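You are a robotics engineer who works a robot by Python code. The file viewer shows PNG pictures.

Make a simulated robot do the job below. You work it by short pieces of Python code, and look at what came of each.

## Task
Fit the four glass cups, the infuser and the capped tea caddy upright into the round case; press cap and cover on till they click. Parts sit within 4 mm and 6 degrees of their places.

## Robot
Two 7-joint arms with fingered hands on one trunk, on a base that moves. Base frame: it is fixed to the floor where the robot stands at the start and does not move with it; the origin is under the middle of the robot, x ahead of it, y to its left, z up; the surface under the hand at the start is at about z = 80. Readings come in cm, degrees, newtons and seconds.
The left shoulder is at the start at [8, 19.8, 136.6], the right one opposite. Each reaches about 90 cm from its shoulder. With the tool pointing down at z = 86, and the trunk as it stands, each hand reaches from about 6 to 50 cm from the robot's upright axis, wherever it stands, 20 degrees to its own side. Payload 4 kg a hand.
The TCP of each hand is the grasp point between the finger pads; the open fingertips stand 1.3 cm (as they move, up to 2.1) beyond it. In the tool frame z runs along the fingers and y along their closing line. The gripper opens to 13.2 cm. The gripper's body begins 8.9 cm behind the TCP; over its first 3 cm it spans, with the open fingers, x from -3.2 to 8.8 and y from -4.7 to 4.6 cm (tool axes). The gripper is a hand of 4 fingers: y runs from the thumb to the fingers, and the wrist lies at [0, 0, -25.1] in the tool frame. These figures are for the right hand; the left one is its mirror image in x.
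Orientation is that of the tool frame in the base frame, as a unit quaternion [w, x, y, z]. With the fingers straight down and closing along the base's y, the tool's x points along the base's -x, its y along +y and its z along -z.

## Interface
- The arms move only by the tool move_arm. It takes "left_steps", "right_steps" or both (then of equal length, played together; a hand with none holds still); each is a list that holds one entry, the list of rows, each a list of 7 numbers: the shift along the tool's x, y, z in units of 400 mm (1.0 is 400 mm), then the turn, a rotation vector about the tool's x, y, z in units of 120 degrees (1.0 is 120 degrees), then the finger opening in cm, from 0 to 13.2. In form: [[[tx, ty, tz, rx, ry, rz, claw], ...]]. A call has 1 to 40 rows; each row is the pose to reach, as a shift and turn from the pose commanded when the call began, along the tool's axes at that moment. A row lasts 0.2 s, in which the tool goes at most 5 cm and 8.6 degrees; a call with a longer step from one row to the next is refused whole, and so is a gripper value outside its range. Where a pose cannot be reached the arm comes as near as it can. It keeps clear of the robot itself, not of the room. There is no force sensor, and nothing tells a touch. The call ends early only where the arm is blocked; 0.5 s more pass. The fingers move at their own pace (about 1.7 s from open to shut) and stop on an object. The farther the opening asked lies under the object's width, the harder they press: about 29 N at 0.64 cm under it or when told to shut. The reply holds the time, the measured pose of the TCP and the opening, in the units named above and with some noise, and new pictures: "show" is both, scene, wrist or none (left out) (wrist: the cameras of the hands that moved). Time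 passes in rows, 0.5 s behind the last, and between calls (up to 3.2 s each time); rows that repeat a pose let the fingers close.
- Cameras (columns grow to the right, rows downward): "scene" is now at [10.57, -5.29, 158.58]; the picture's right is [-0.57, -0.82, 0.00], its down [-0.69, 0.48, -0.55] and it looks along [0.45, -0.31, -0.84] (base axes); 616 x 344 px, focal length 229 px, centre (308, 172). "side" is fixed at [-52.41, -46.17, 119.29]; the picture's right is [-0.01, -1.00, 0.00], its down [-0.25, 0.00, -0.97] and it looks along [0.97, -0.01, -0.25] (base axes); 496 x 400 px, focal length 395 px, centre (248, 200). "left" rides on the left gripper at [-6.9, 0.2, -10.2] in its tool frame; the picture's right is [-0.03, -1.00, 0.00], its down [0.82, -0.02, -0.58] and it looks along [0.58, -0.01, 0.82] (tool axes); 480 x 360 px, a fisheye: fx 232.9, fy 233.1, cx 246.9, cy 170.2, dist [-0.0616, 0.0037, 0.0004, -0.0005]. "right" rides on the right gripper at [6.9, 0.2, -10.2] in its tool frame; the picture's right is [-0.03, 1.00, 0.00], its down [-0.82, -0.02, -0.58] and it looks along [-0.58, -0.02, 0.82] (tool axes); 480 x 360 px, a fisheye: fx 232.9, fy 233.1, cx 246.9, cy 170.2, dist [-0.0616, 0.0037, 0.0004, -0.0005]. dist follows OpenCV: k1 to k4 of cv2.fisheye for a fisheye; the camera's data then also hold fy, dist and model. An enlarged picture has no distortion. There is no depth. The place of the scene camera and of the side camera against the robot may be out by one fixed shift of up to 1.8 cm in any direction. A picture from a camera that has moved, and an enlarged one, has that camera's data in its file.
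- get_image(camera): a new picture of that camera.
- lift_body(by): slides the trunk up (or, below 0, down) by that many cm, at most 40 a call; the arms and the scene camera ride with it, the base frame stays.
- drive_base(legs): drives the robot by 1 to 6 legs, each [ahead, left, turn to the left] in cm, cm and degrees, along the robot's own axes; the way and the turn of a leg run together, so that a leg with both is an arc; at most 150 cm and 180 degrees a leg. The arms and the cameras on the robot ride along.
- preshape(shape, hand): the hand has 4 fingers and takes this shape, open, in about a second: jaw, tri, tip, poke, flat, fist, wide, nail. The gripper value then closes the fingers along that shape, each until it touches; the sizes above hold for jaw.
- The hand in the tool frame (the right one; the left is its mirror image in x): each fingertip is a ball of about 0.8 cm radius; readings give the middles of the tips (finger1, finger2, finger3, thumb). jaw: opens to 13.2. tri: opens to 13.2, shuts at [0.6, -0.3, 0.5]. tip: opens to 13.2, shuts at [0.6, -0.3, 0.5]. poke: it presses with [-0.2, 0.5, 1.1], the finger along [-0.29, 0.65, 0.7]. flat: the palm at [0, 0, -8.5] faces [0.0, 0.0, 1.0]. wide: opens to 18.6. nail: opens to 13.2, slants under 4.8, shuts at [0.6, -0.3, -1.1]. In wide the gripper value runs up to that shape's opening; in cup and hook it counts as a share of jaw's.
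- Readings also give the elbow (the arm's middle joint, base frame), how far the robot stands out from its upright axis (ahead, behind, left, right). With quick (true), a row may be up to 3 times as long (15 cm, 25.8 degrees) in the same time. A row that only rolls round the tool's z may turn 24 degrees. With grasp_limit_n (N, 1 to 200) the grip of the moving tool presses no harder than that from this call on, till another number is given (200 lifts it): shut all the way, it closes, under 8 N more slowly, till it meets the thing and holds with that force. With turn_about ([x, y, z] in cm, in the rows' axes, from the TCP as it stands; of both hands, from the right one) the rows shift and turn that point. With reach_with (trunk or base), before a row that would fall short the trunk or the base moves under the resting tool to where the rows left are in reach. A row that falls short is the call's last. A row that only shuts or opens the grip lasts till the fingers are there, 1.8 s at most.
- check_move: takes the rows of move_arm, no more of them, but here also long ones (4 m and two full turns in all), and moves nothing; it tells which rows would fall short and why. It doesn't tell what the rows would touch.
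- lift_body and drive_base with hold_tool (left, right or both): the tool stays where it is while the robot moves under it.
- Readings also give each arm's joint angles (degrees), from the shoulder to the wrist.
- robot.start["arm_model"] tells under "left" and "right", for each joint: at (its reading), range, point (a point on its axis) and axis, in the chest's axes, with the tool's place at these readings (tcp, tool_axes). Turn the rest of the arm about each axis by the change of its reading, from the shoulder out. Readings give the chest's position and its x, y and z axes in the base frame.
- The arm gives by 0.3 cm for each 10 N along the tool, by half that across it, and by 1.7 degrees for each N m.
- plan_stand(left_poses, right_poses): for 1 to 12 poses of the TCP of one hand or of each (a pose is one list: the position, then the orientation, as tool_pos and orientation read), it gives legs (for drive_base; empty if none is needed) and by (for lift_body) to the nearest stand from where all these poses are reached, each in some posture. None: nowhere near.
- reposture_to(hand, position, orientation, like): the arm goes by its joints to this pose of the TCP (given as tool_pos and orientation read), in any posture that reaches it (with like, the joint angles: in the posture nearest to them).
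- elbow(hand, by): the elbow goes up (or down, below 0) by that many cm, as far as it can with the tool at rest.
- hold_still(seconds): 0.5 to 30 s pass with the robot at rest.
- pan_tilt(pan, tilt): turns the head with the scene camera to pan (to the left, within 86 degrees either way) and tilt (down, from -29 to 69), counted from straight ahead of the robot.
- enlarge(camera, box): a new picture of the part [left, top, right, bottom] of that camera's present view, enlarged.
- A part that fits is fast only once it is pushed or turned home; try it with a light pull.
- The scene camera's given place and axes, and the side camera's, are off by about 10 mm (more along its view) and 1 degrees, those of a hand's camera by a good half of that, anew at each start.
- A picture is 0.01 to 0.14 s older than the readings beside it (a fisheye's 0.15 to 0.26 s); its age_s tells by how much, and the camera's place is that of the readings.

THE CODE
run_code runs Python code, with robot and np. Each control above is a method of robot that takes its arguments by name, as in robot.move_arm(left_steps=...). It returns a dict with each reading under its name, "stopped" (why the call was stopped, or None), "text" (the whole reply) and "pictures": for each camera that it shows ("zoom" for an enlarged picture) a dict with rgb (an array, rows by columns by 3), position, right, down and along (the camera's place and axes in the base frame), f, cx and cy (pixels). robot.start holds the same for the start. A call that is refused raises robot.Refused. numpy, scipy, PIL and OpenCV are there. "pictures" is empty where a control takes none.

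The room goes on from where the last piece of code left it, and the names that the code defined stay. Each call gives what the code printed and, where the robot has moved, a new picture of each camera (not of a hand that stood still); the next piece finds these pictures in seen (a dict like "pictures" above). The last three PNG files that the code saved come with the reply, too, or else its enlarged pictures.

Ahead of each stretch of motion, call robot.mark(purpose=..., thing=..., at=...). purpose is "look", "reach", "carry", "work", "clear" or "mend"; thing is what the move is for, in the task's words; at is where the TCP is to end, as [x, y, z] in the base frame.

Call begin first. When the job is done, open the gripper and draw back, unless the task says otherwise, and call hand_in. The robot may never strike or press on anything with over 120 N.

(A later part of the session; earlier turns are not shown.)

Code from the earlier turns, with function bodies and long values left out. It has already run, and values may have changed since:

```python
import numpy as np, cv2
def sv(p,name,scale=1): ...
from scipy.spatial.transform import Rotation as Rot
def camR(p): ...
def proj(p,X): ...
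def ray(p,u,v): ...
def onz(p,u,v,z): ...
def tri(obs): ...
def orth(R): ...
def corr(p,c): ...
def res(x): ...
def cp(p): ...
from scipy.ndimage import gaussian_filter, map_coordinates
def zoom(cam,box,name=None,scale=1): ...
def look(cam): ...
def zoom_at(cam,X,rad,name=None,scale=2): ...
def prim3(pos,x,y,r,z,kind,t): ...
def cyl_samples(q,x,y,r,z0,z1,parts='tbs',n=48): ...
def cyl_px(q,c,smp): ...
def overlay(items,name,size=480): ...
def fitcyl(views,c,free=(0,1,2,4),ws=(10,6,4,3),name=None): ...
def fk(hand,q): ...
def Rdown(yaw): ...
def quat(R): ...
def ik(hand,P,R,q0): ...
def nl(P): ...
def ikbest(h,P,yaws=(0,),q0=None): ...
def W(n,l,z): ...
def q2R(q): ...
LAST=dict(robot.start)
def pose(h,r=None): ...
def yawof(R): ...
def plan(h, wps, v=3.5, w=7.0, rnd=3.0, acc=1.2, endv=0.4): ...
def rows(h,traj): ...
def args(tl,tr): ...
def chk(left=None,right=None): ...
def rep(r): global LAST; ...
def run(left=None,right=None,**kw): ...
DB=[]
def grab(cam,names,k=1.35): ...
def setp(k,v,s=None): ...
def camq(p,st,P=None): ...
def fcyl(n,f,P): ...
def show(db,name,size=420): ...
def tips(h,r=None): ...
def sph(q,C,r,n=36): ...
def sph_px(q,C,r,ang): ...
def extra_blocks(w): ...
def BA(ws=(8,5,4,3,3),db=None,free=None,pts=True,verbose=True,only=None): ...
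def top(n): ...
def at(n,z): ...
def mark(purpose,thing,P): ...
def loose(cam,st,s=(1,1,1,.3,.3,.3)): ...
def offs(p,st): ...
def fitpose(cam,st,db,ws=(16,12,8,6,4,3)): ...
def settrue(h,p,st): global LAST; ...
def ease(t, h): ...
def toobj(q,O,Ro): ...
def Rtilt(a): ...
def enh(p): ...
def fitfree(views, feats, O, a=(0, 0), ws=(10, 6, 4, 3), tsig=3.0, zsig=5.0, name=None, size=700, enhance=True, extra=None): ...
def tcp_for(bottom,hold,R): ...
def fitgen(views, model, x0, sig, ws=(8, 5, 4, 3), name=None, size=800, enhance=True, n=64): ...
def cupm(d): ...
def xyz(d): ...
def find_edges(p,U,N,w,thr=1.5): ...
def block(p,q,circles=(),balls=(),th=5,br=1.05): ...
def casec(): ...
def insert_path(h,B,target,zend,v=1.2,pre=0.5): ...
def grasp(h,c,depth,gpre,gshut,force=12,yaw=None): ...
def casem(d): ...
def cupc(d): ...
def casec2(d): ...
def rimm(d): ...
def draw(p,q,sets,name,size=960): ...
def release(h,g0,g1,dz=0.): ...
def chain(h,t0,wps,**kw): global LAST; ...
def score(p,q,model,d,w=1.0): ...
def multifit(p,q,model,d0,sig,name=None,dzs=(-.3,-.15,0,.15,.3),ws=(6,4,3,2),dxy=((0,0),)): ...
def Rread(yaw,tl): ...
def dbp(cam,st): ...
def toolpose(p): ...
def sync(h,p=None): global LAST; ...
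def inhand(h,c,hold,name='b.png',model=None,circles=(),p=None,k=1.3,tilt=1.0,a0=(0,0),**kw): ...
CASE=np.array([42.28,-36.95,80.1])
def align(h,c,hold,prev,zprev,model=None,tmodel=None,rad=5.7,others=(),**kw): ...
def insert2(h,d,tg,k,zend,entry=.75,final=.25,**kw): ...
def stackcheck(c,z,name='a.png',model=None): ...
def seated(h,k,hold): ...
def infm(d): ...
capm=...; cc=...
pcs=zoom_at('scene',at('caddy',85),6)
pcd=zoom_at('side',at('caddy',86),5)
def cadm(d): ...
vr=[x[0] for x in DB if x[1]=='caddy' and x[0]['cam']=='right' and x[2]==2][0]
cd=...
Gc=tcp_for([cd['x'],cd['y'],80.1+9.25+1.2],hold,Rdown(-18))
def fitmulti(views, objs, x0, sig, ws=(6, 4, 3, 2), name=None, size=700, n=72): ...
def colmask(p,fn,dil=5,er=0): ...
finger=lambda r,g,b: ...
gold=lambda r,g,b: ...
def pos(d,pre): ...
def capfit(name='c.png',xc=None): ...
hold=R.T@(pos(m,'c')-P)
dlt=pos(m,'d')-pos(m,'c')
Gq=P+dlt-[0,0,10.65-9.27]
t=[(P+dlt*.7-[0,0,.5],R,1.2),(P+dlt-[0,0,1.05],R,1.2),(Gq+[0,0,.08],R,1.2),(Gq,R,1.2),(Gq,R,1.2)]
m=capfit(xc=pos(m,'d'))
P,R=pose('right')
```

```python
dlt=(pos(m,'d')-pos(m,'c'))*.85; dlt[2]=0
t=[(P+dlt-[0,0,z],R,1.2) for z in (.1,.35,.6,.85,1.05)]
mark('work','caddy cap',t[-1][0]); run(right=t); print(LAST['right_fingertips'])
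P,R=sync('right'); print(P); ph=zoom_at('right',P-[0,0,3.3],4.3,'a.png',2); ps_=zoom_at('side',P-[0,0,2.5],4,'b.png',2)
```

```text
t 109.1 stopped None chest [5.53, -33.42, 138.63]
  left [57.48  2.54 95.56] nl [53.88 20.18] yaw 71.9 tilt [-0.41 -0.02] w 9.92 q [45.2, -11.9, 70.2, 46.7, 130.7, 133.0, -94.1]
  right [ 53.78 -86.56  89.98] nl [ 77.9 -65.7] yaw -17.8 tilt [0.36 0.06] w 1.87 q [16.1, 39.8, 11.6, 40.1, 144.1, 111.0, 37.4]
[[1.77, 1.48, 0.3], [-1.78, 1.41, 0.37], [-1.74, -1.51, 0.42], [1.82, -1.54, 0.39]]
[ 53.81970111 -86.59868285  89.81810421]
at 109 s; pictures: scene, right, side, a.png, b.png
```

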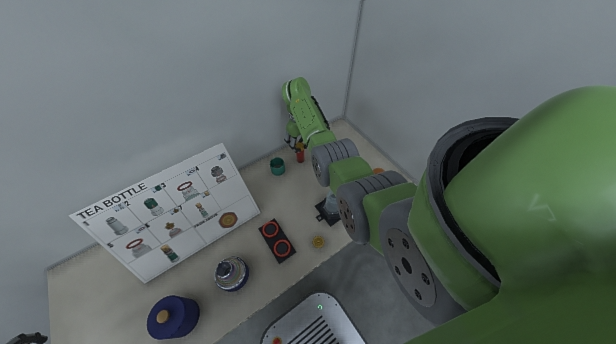

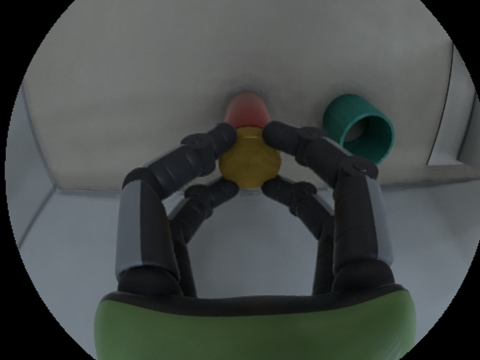

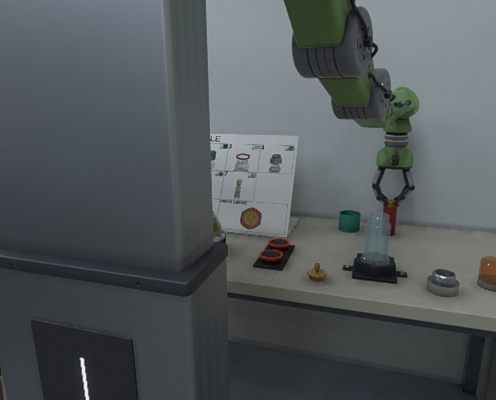

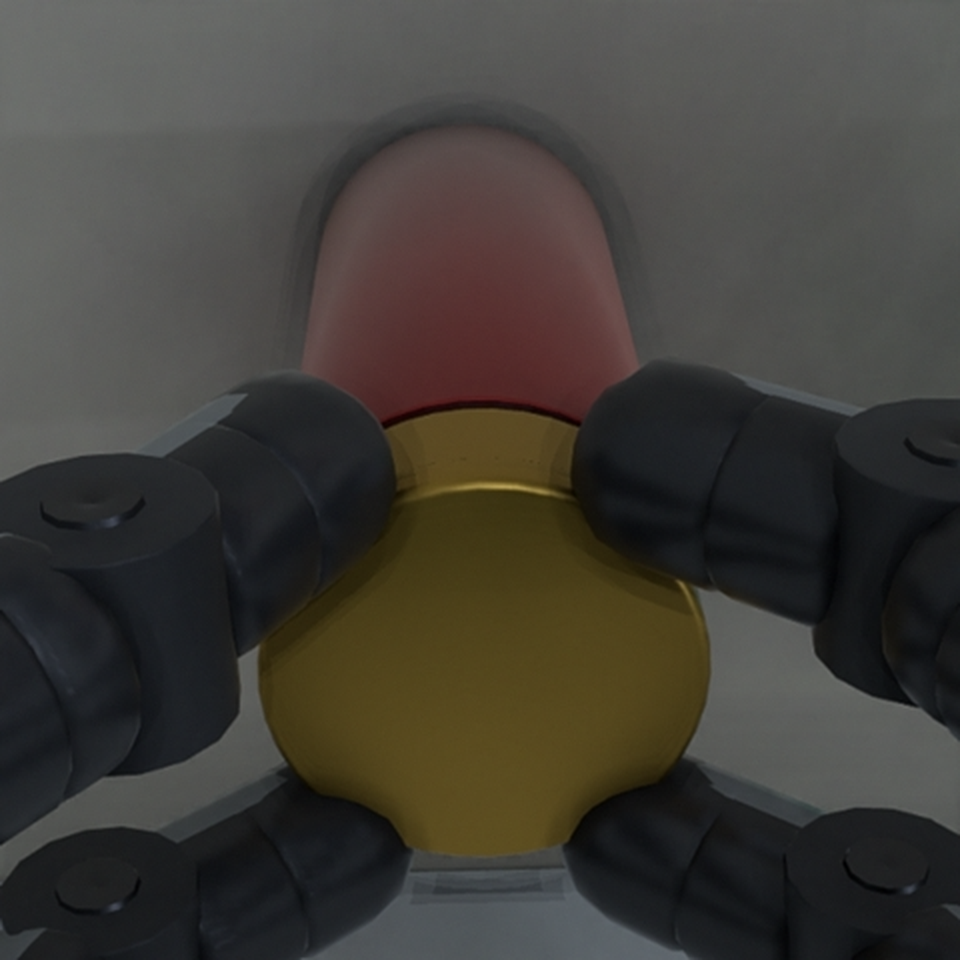

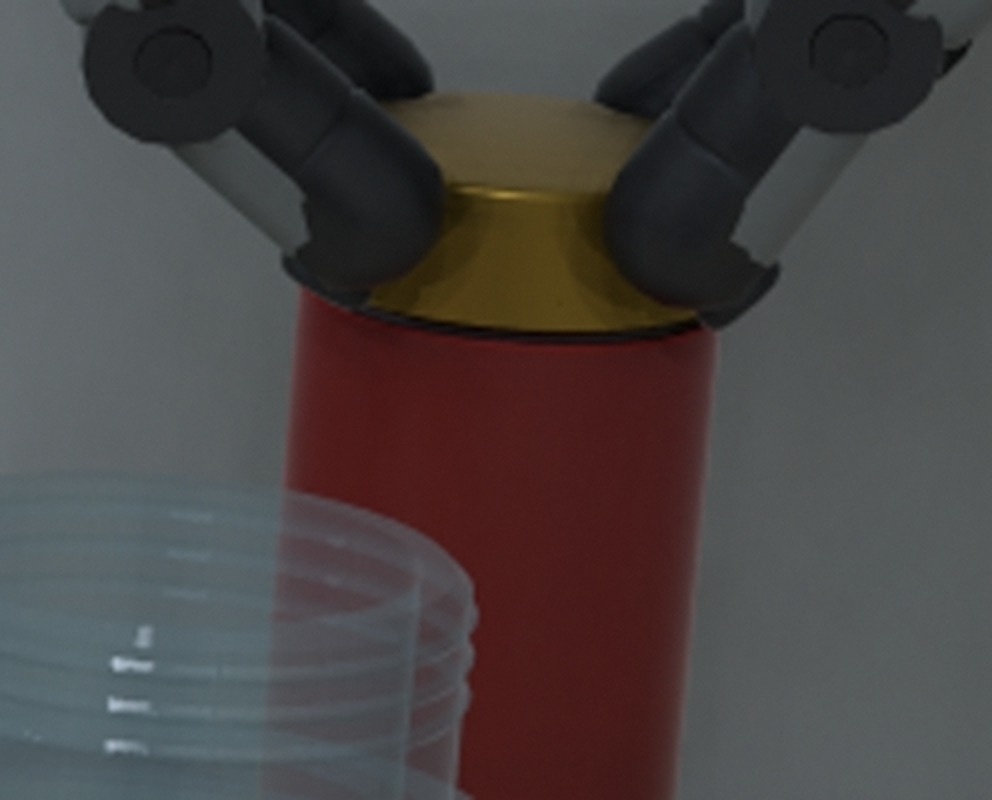

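```python
P0c,R0c=pose('right')
t=[(P0c-[0,0,z],R0c,1.0) for z in (.1,.25,.4,.55,.7)]
mark('work','caddy cap',t[-1][0]); run(right=t,grasp_limit_n=25); print(LAST['right_fingertips'])
P,R=sync('right'); print(P); ph=zoom_at('right',P-[0,0,3.3],4.3,'a.png',2); ps_=zoom_at('side',P-[0,0,2.5],4,'b.png',2)
```

```text
t 110.6 stopped None chest [5.47, -33.22, 138.64]
  left [57.46  2.66 95.47] nl [53.83 20.29] yaw 71.9 tilt [-0.41 -0.02] w 9.92 q [45.2, -11.7, 70.0, 46.6, 130.7, 132.9, -94.0]
  right [ 53.92 -86.66  89.8 ] nl [ 78.06 -65.76] yaw -17.8 tilt [0.71 0.12] w 1.87 q [16.1, 40.5, 10.7, 39.5, 145.1, 109.6, 38.1]
[[1.72, 1.36, 0.35], [-1.78, 1.41, 0.37], [-1.84, -1.38, 0.47], [1.9, -1.27, 0.35]]
[ 53.93697837 -86.57528798  89.63996695]
at 111 s; pictures: scene, side, a.png, b.png
```

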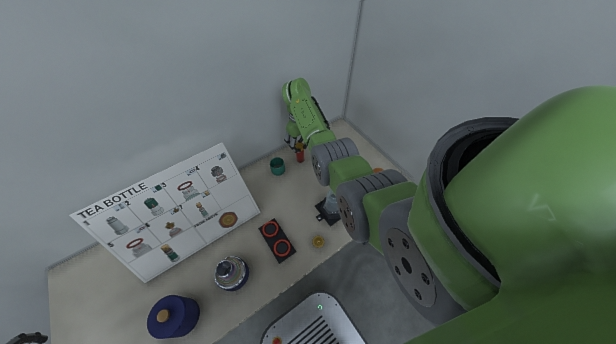

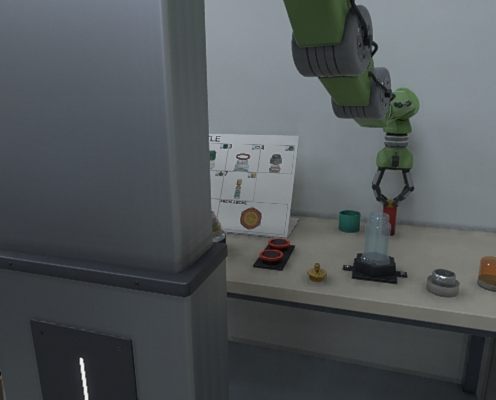

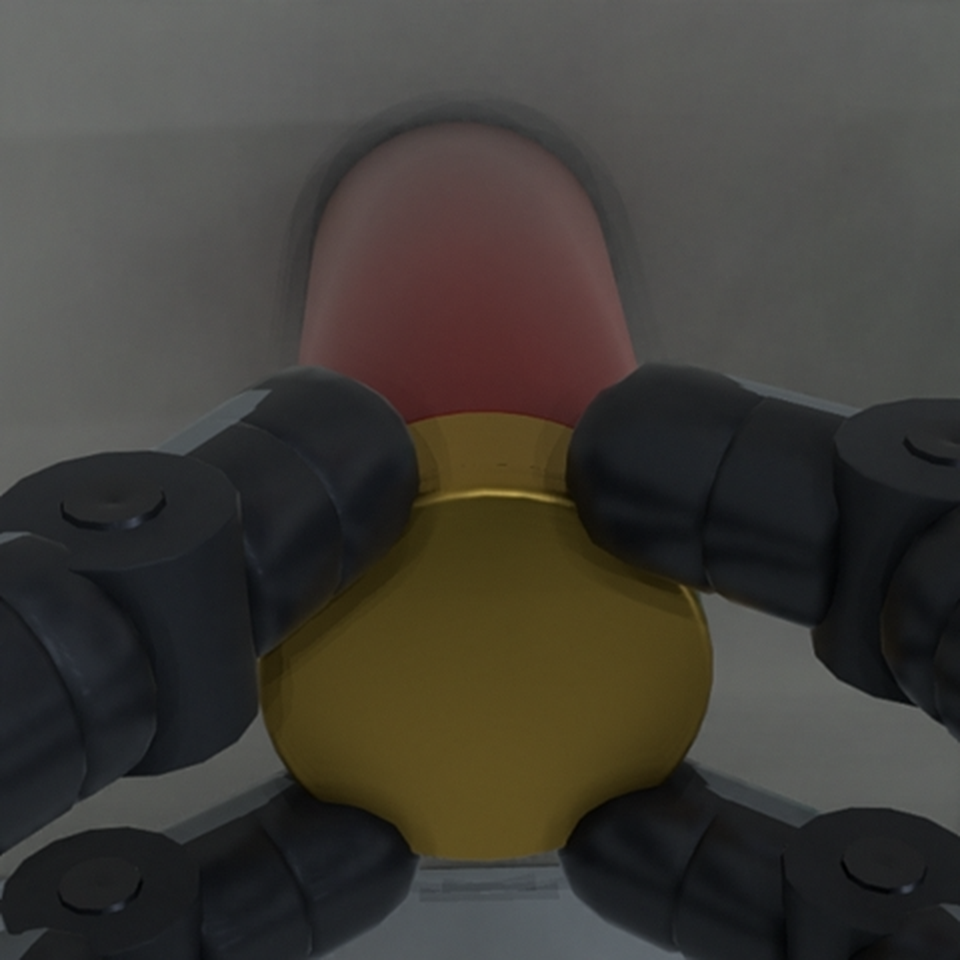

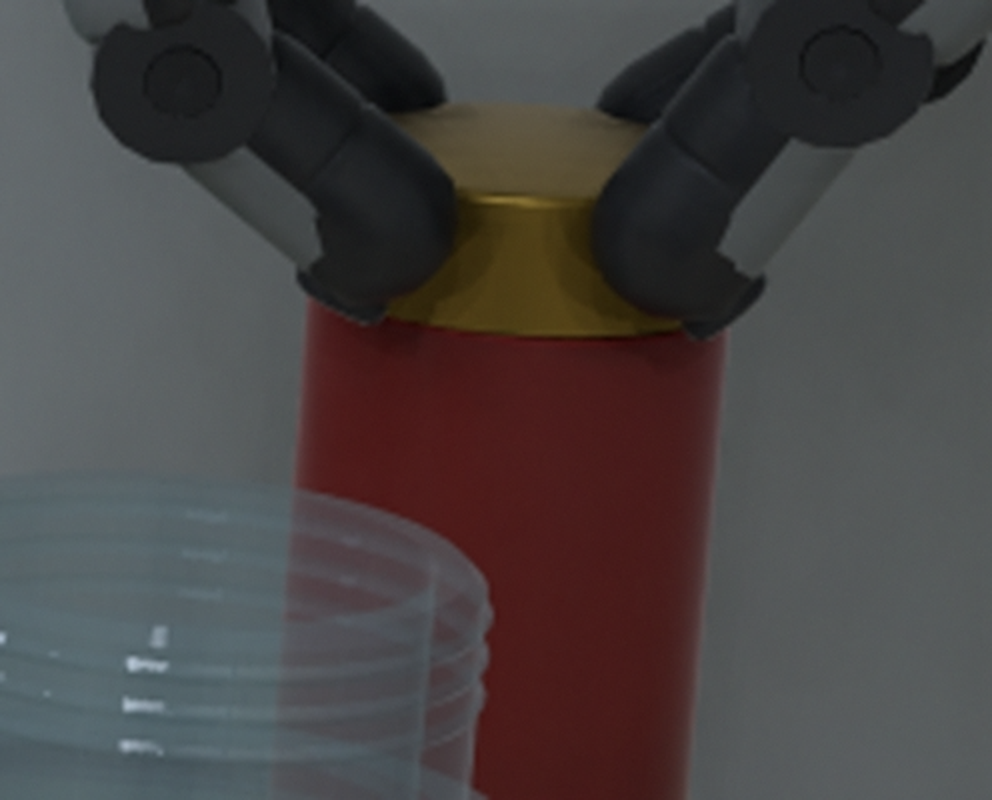

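```python
P,R=pose('right'); Rr=R0c
t=[(P+[0,0,z],R,1.0) for z in (.3,.7,1.2,1.7,2.0)]
mark('work','caddy cap',P+[0,0,1.4]); run(right=t,grasp_limit_n=18); print(LAST['right_fingertips'])
P,R=sync('right'); print(P); ph=zoom_at('right',P-[0,0,4],4.8,'a.png',2); ps_=zoom_at('side',P-[0,0,5],7,'b.png',2)
```

```text
t 112.1 stopped None chest [5.58, -33.36, 138.63]
  left [57.49  2.45 95.65] nl [53.92 20.1 ] yaw 71.9 tilt [-0.45  0.24] w 9.92 q [45.3, -11.9, 70.2, 46.7, 130.7, 133.1, -94.2]
  right [ 53.87 -86.56  90.96] nl [ 77.98 -65.68] yaw -17.9 tilt [0.13 0.1 ] w 1.84 q [16.1, 38.4, 13.7, 41.4, 142.5, 114.2, 35.8]
[[1.72, 1.36, 0.35], [-1.78, 1.41, 0.37], [-1.84, -1.38, 0.47], [1.9, -1.27, 0.35]]
[ 53.85217916 -86.63132646  90.89960182]
at 112 s; pictures: scene, right, side, a.png, b.png
```

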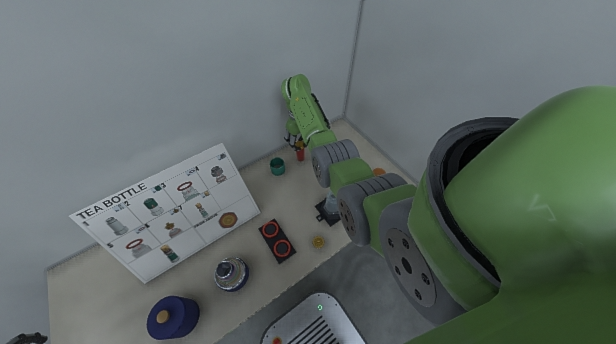

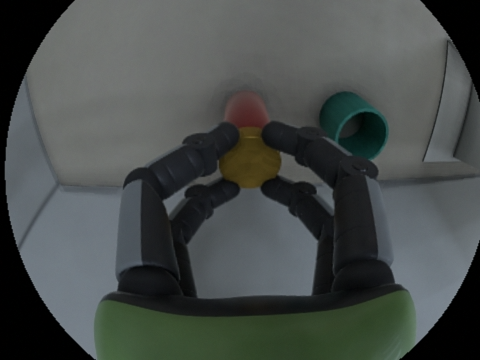

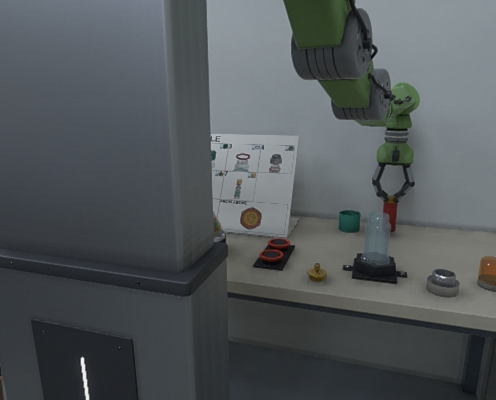

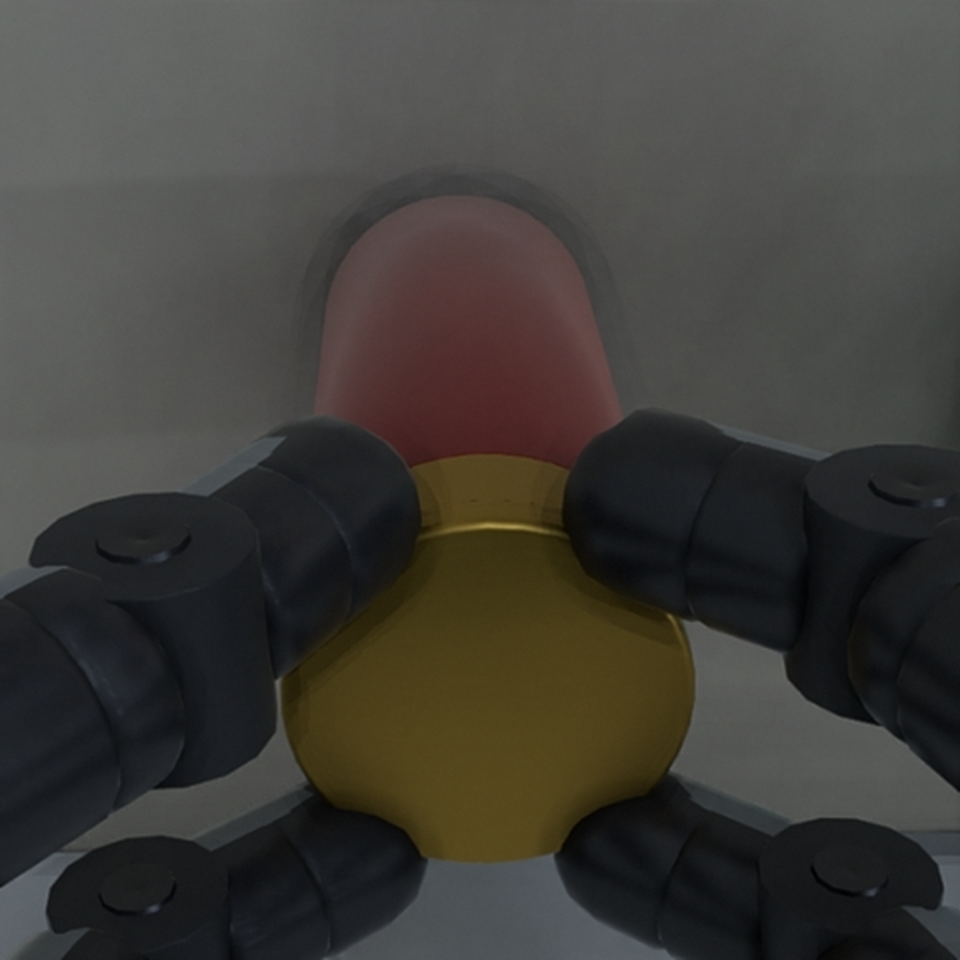

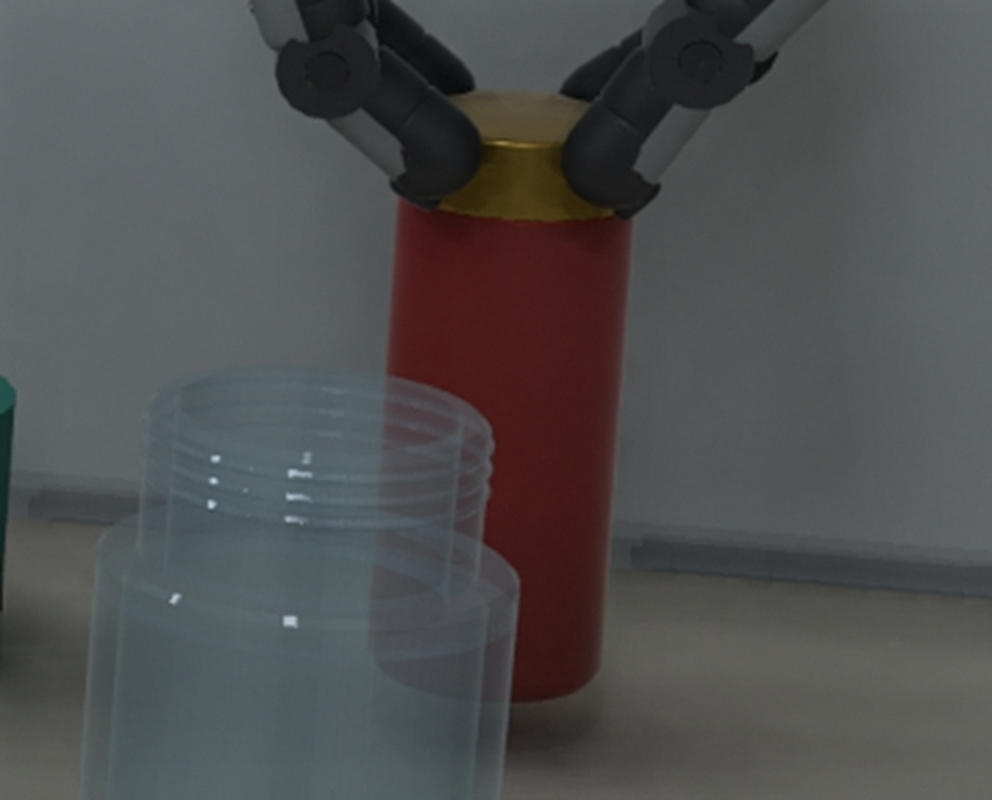

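```python
def cadfit(extra=None,name='c.png',B=None,a=(0,0),side=True,other=None):
    P,R=sync('right'); ph=zoom_at('right',P-[0,0,5],5.2); B=P+R@np.asarray(hold) if B is None else B
    views=[(ph,camq(ph,-1),None)]; fm={0:colmask(ph,lambda r,g,b:(r<45)&(b>=r-2)&(b<r+14),7)}
    F={0:[(1.83,0,8.2,'s'),(1.79,0,8.2,'b'),(1.86,8.25,9.48,'fb'),(1.81,8.25,9.48,'n')]}
    x0=dict(cx=B[0],cy=B[1],cz=B[2],cax=a[0],cay=a[1],sx=0,sy=0,sz=0); sg=dict(cx=.3,cy=.3,cz=.3,cax=2,cay=2)
    if side:
        p2=zoom_at('side',P-[0,0,5],7); views.append((p2,camq(p2,0),'s')); fm[1]=colmask(p2,finger,7); F[1]=[(1.83,0,8.2,'s'),(1.79,0,8.2,'b'),(1.86,8.25,9.48,'fb')]; sg.update(sx=.12,sy=.12,sz=.12)
    m=fitmulti(views,[('c',F,fm)],x0,sg,ws=(10,8,6,4,3,2),name=name,size=800)
    h=R.T@(pos(m,'c')-P); print('hold',h.round(2),'tilt',nl(np.array([m['cax'],m['cay']])).round(2)); return m,h,ph
hold=np.array([.05,-.1,9.65]); m,hold,_=cadfit()
P,R=pose('right'); axis=Rtilt([m['cax'],m['cay']])[:,2]
Rfix=Rot.align_vectors([[0,0,1]],[axis])[0].as_matrix(); Rg=Rfix@R; print('tool tilt needed',np.degrees(Rg[:2,2]).round(2))
Gd=tcp_for(CASE+[.08,0,2.16+7.64+1.1],hold,Rg)
t=ease(plan('right',[(P+[0,0,7.5],Rg,None),(W(64,-47,102.5),Rg,None),(Gd+[0,0,2.3],Rg,None),(Gd,Rg,None)],rnd=2.5,v=3.5),'right')
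for p,_,_ in t: print(nl(p).round(1),p[2].round(1),end='; ')
chk(right=t)
```

```text
cx=53.66(0.02) cy=-86.74(0.02) cz=81.31(0.05) cax=0.64(0.17) cay=0.85(0.16) sx=0.02(0.10) sy=0.04(0.04) sz=-0.02(0.05) res 0.39
hold [ 0.16 -0.18  9.59] tilt [0.34 1.  ]
tool tilt needed [0.74 0.9 ]
[ 78.  -65.8] 92.1; [ 78.  -65.8] 94.5; [ 77.7 -65.4] 97.6; [ 76.2 -63.3] 98.9; [ 74.1 -60.6] 99.5; [ 72.1 -57.9] 100.1; [ 70.  -55.1] 100.7; [ 68.  -52.4] 101.3; [ 65.9 -49.6] 101.9; [ 64.  -46.8] 102.4; [ 62.4 -43.7] 102.6; [ 60.9 -40.6] 102.6; [ 59.3 -37.5] 102.7; [ 57.8 -34.3] 102.7; [ 56.3 -31.2] 102.7; [ 54.9 -28.4] 102.8; [ 53.7 -26. ] 102.8; [ 52.7 -24. ] 102.8; [ 52.2 -22.8] 102.3; [ 51.8 -22.1] 101.8; [ 51.8 -22.1] 101.0; [ 51.8 -22.1] 100.7; [ 51.8 -22.1] 100.6; [ 51.8 -22.1] 100.6; 0 24 rows: every row is in reach
at 112 s; pictures: scene, side, c.png
```

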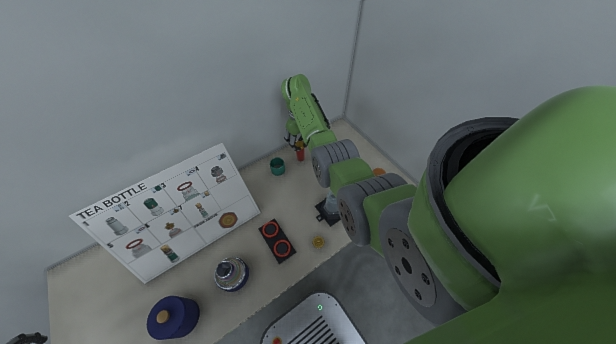

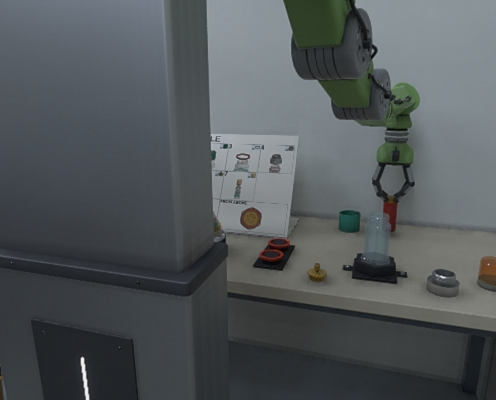

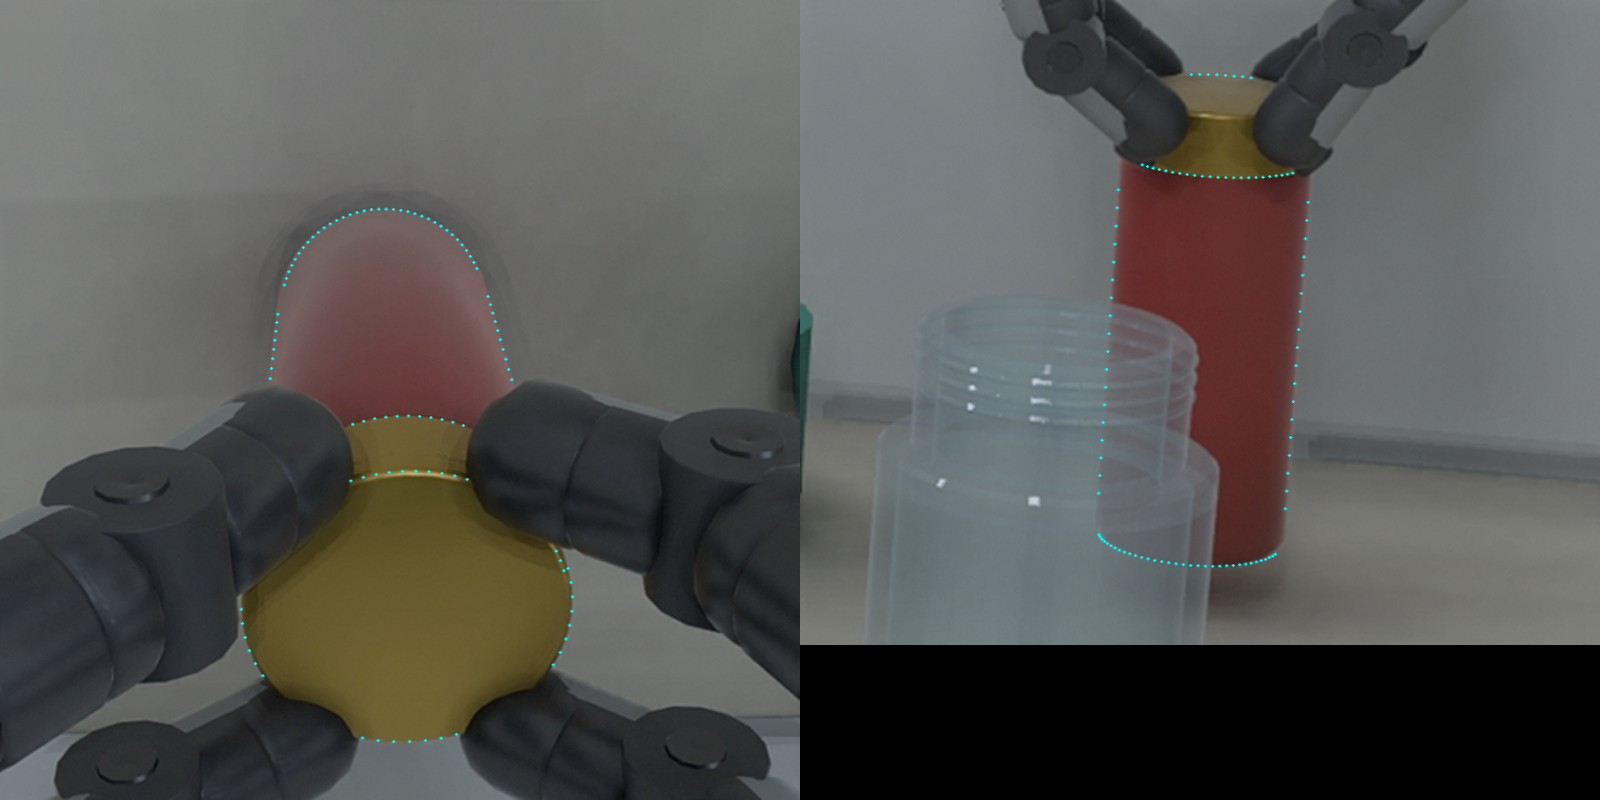

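```python
mark('carry','tea caddy',Gd-[0,0,8]); run(right=t); print(LAST['right_fingertips'])
m,hold2,ph=cadfit(side=False)
P,R=pose('right'); p18=zoom_at('right',P-[0,0,9],6.2,'a.png',2); q=camq(p18,-1)
k=multifit(p18,q,casem,dict(x=CASE[0],y=CASE[1],z=CASE[2]),dict(x=.3,y=.3,z=.1),ws=(12,8,5,3,2),dzs=(0,))
pl=zoom_at('left',CASE+[0,0,11],6,'b.png',2)
```

```text
t 118.1 stopped None chest [5.53, -33.22, 138.67]
  left [57.42  2.52 95.53] nl [53.83 20.14] yaw 71.9 tilt [-0.41 -0.02] w 9.92 q [45.1, -11.8, 70.1, 46.6, 130.7, 133.0, -94.0]
  right [ 42.41 -36.86 100.5 ] nl [ 51.72 -21.95] yaw -17.8 tilt [0.59 0.83] w 1.85 q [-44.3, -14.9, 64.2, 69.5, 107.6, 162.5, 61.2]
[[1.72, 1.36, 0.35], [-1.78, 1.41, 0.37], [-1.84, -1.38, 0.47], [1.89, -1.35, 0.42]]
cx=42.24(0.03) cy=-37.04(0.03) cz=90.73(0.06) cax=1.26(0.19) cay=1.04(0.20) res 0.34
hold [ 0.3  -0.39  9.62] tilt [0.88 1.38]
[(np.float64(0.57), np.float64(80.09))]
x=42.37(0.01) y=-36.87(0.01) z=80.08(0.07) res 0.53
at 118 s; pictures: scene, right, side, c.png, a.png, b.png
```

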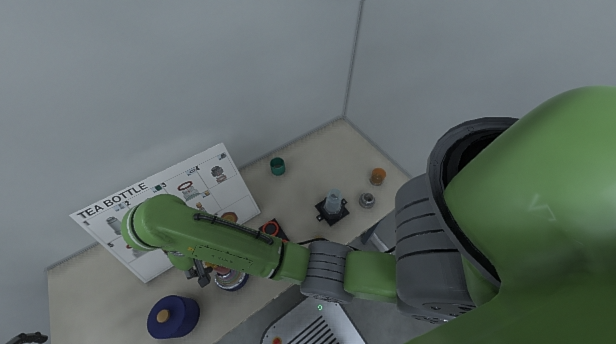

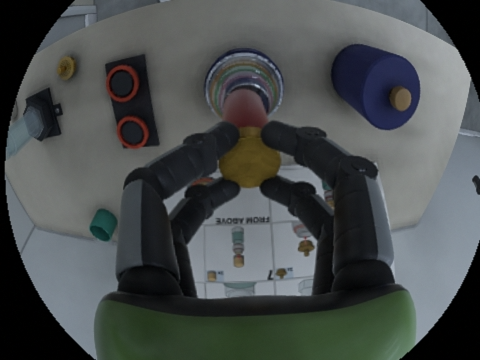

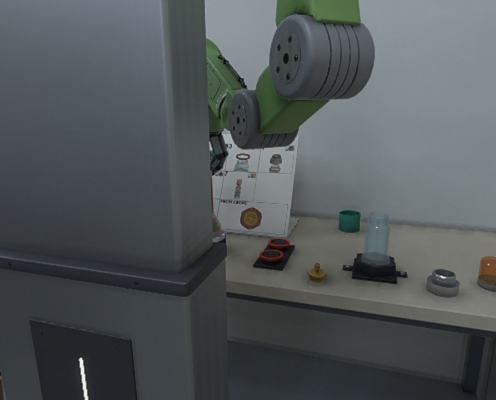

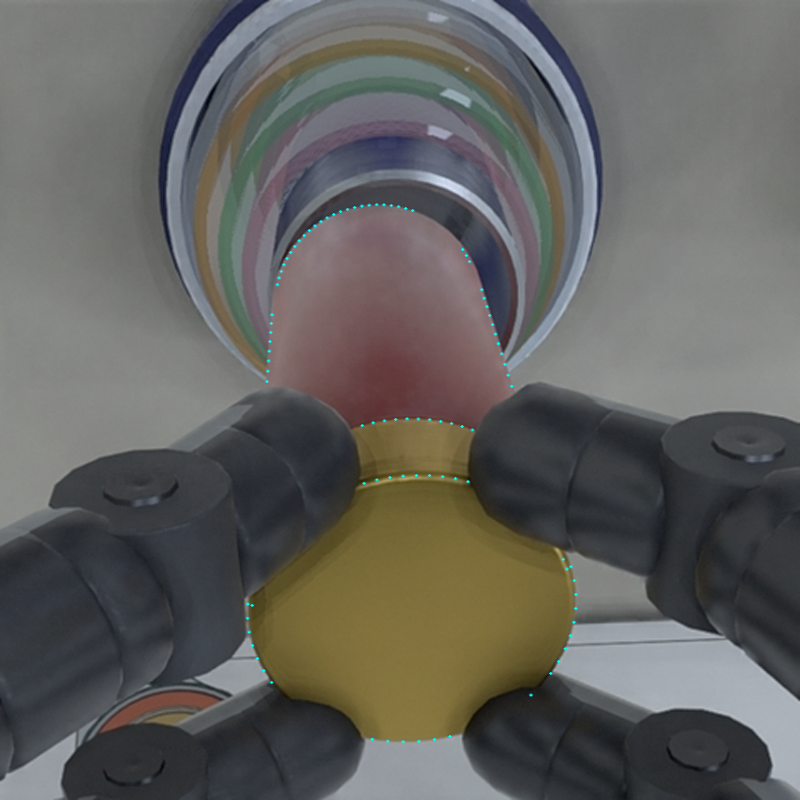

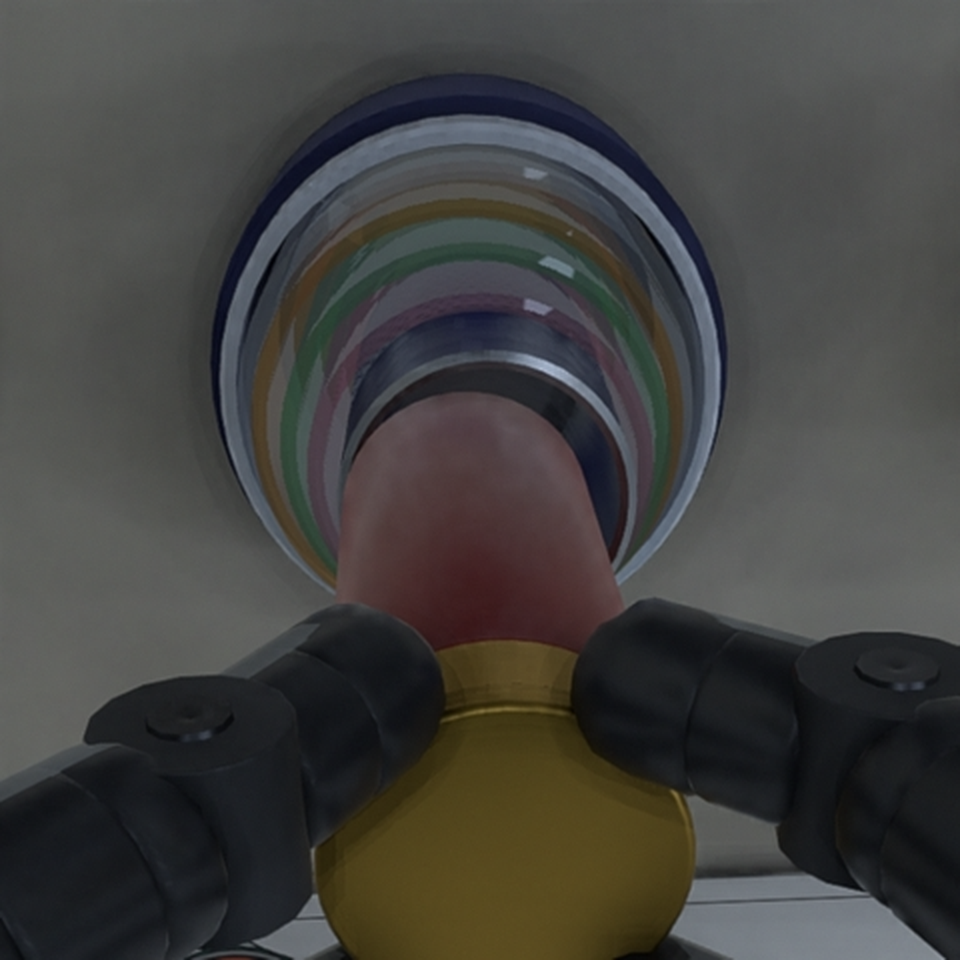

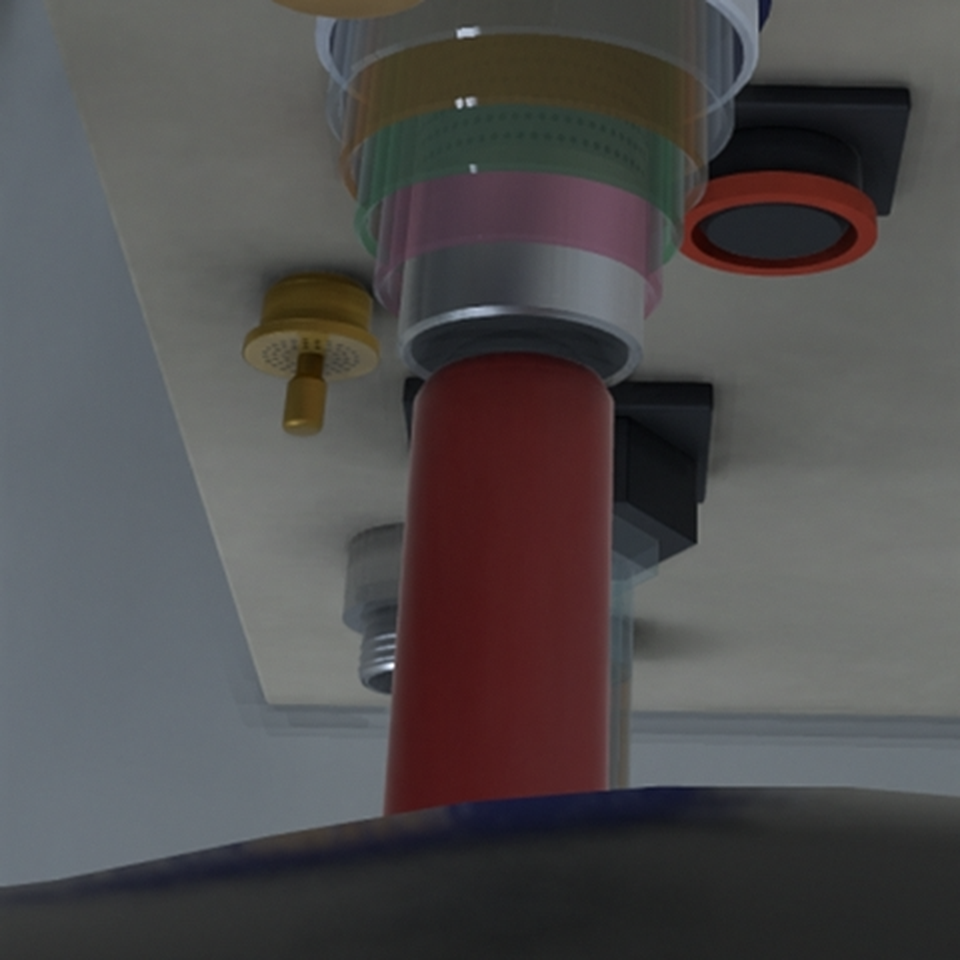

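```python
red=lambda r,g,b:(r>g*1.22)&(r>b*1.2)
def cadalign(m,inf0,name='c.png'):
    P,R=sync('right'); ph=zoom_at('right',P-[0,0,5.5],5.4); pl=zoom_at('left',CASE+[0,0,11.5],5.5)
    views=[(ph,camq(ph,-1),None),(pl,camq(pl,-1),'s')]
    fm={0:colmask(ph,lambda r,g,b:(r<45)&(b>=r-2)&(b<r+14),7),1:colmask(pl,lambda r,g,b:(r<50)&(abs(b-r)<6)&(abs(g-r)<6),3)}
    bm={}
    for vi,(p,q,_) in enumerate(views):
        o=toobj(q,pos(m,'c'),Rtilt([m['cax'],m['cay']])); t_=np.linspace(0,2*np.pi,60)
        U=np.vstack([proj(o,np.c_[1.9*np.cos(t_),1.9*np.sin(t_),z+0*t_]) for z in (0,9.5)]); mk=np.zeros(p['rgb'].shape[:2],np.uint8); cv2.fillConvexPoly(mk,cv2.convexHull(U.astype(np.int32)),1); bm[vi]=mk
    F={0:[(1.83,0,8.2,'s'),(1.79,0,8.2,'b'),(1.86,8.25,9.48,'fb'),(1.81,8.25,9.48,'n')],1:[(1.83,.3,8.2,'s'),(1.79,0,8.2,'b')]}
    I={0:[(2.33,0,7.64,'t')],1:[(2.33,6.7,7.64,'s'),(2.33,0,7.64,'t')]}
    x0=dict(cx=m['cx'],cy=m['cy'],cz=m['cz'],cax=m['cax'],cay=m['cay'],ix=inf0[0],iy=inf0[1],iz=inf0[2],sx=0,sy=0,sz=0)
    m=fitmulti(views,[('c',F,fm),('i',I,bm)],x0,dict(cx=.3,cy=.3,cz=.2,cax=2,cay=2,ix=.2,iy=.2,iz=.08,sx=.15,sy=.15,sz=.15),ws=(8,6,4,3,2),name=name,size=800)
    print('foot-inf',nl(pos(m,'c')-pos(m,'i')).round(2),'gap',round(m['cz']-m['iz']-7.64,2),'tilt',nl(np.array([m['cax'],m['cay']])).round(2),'inf-case',nl(pos(m,'i')-xyz(k)).round(2),round(m['iz']-k['z'],2))
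    return m
m2=cadalign(m,xyz(k)+[.03,.05,2.16])
```

```text
cx=42.25(0.03) cy=-37.07(0.04) cz=90.67(0.05) cax=1.37(0.22) cay=1.24(0.25) ix=42.42(0.03) iy=-36.85(0.03) iz=82.30(0.05) sx=0.05(0.06) sy=-0.07(0.12) sz=0.08(0.06) res 0.43
foot-inf [-0.09 -0.27] gap 0.73 tilt [0.92 1.6 ] inf-case [0.04 0.04] 2.22
at 118 s; pictures: c.png
```

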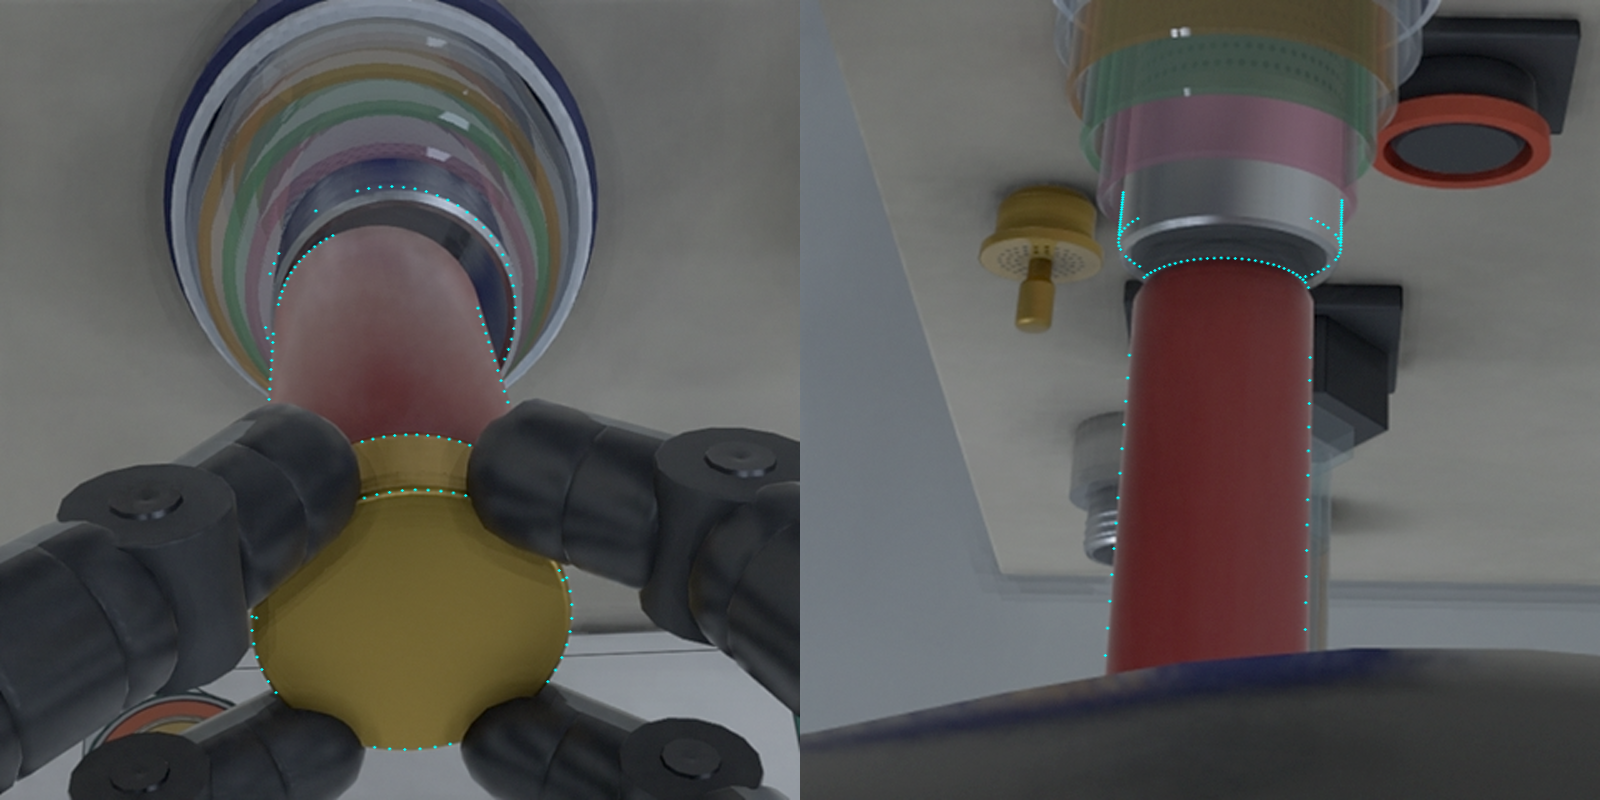

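```python
P,R=pose('right'); hold=R.T@(pos(m2,'c')-P); axis=Rtilt([m2['cax'],m2['cay']])[:,2]
Rg=Rot.align_vectors([[0,0,1]],[axis])[0].as_matrix()@R
foot=lambda z: np.r_[(pos(m2,'i')*.75+xyz(k)*.25)[:2],z]
z0=m2['cz']; zs=[z0-.05,z0-.2,z0-.4,z0-.7,z0-1.1,z0-1.6]
t=[(tcp_for(foot(z),hold,Rg),Rg,1.0) for z in zs]
print(t[0][0]-P)
mark('carry','tea caddy',tcp_for(foot(k['z']+2.55),hold,Rg)); run(right=t)
m3=cadalign(dict(m2,cx=foot(0)[0],cy=foot(0)[1],cz=zs[-1],cax=0,cay=0),pos(m2,'i'))
```

```text
[-0.07177592  0.01344643 -0.0445448 ]
t 119.8 stopped None chest [5.54, -33.22, 138.67]
  left [57.43  2.53 95.52] nl [53.84 20.15] yaw 71.9 tilt [-0.48  0.08] w 9.92 q [45.1, -11.8, 70.1, 46.6, 130.7, 133.0, -94.0]
  right [ 42.33 -36.93  98.95] nl [ 51.67 -22.04] yaw -17.9 tilt [2.02 1.77] w 1.81 q [-44.2, -13.6, 56.2, 76.7, 111.8, 158.2, 65.2]
cx=42.43(0.03) cy=-36.88(0.04) cz=89.10(0.06) cax=0.64(0.20) cay=0.25(0.24) ix=42.52(0.03) iy=-36.81(0.03) iz=82.31(0.06) sx=-0.02(0.05) sy=-0.02(0.12) sz=-0.05(0.07) res 0.45
foot-inf [-0.06 -0.1 ] gap -0.85 tilt [0.53 0.44] inf-case [0.12 0.1 ] 2.23
at 120 s; pictures: scene, right, side, c.png
```

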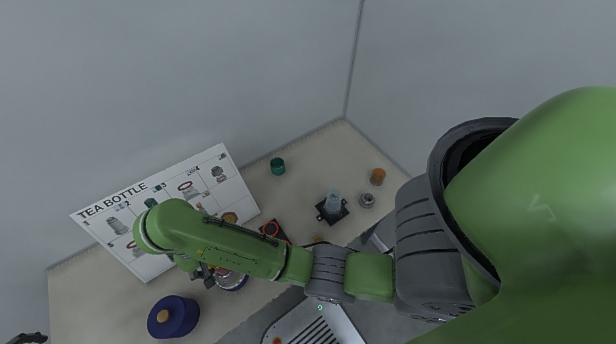

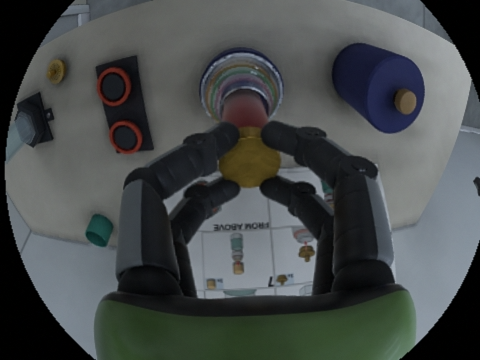

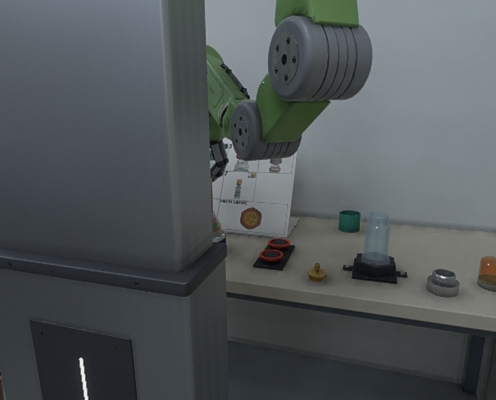

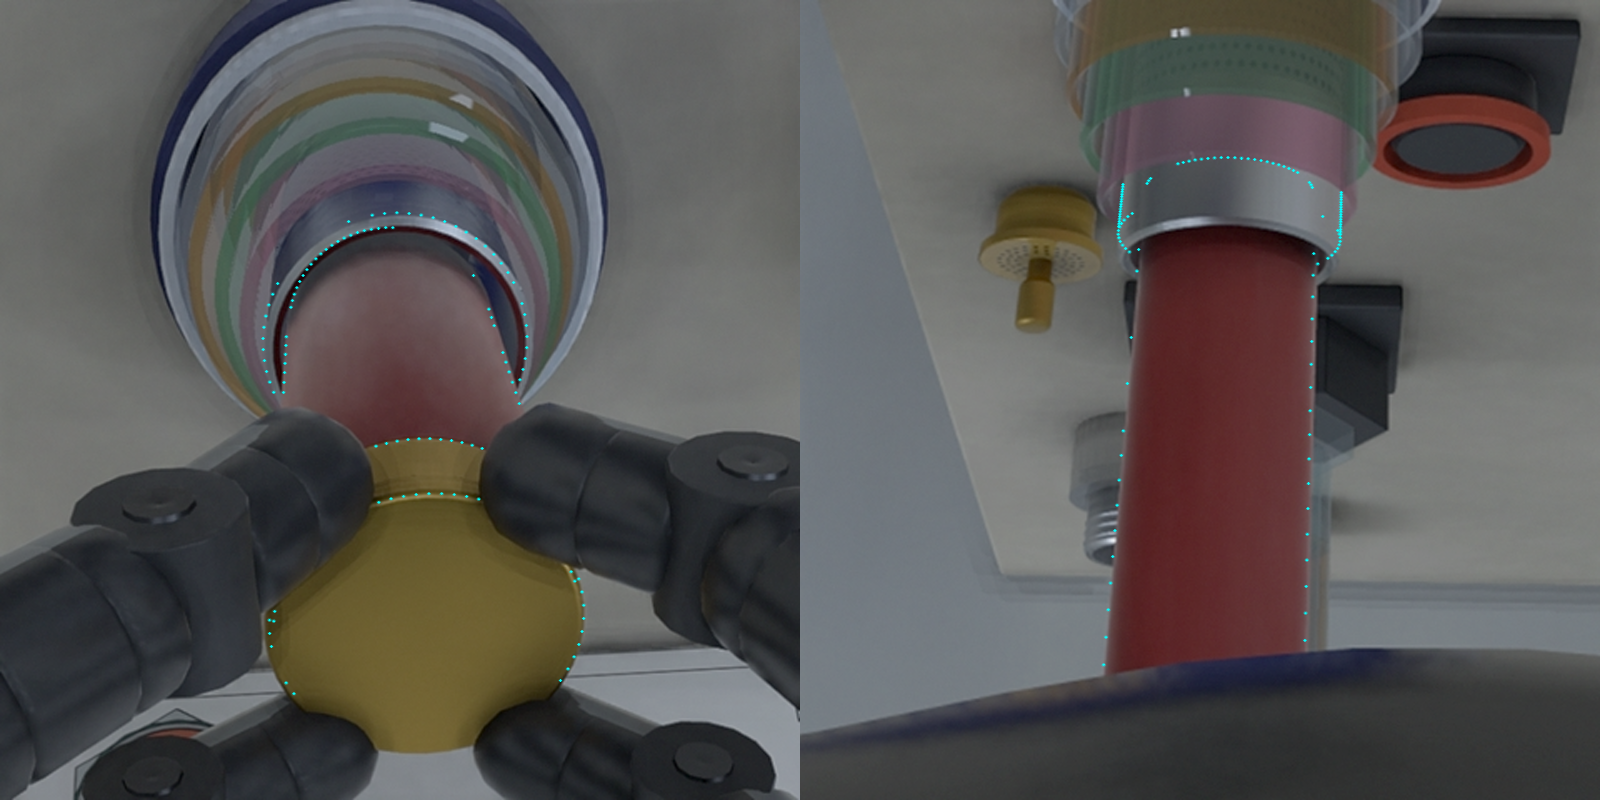

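```python
P,R=pose('right'); hold=R.T@(pos(m3,'c')-P); L=m3['cz']-(m3['iz']+.33)
t=[(P-[0,0,z],R,1.0) for z in (.7,1.8,3.0,4.2,5.2,L-.6,L-.25,L)]
mark('carry','tea caddy',t[-1][0]); run(right=t); print(LAST['right_fingertips'], 'aim',t[-1][0])
p19=seated('right',k,hold); pl=zoom_at('left',CASE+[0,0,10.5],5.5,'b.png',2)
```

```text
t 121.9 stopped None chest [5.45, -33.21, 138.62]
  left [57.38  2.53 95.53] nl [53.79 20.14] yaw 71.9 tilt [-0.41 -0.02] w 9.92 q [45.1, -11.7, 70.0, 46.6, 130.7, 132.9, -94.0]
  right [ 42.38 -36.85  92.77] nl [ 51.69 -21.95] yaw -17.8 tilt [2.54 2.15] w 1.82 q [-44.1, -8.1, 37.2, 84.4, 125.0, 142.6, 78.1]
[[1.72, 1.36, 0.35], [-1.79, 1.26, 0.45], [-1.84, -1.38, 0.47], [1.89, -1.35, 0.42]] aim [ 42.46894025 -36.86283082  92.52454702]
x=42.21(0.02) y=-36.80(0.02) z=80.10(0.07) res 0.62
held-case [0.11 0.11] 2.77
at 122 s; pictures: scene, right, side, a.png, b.png
```

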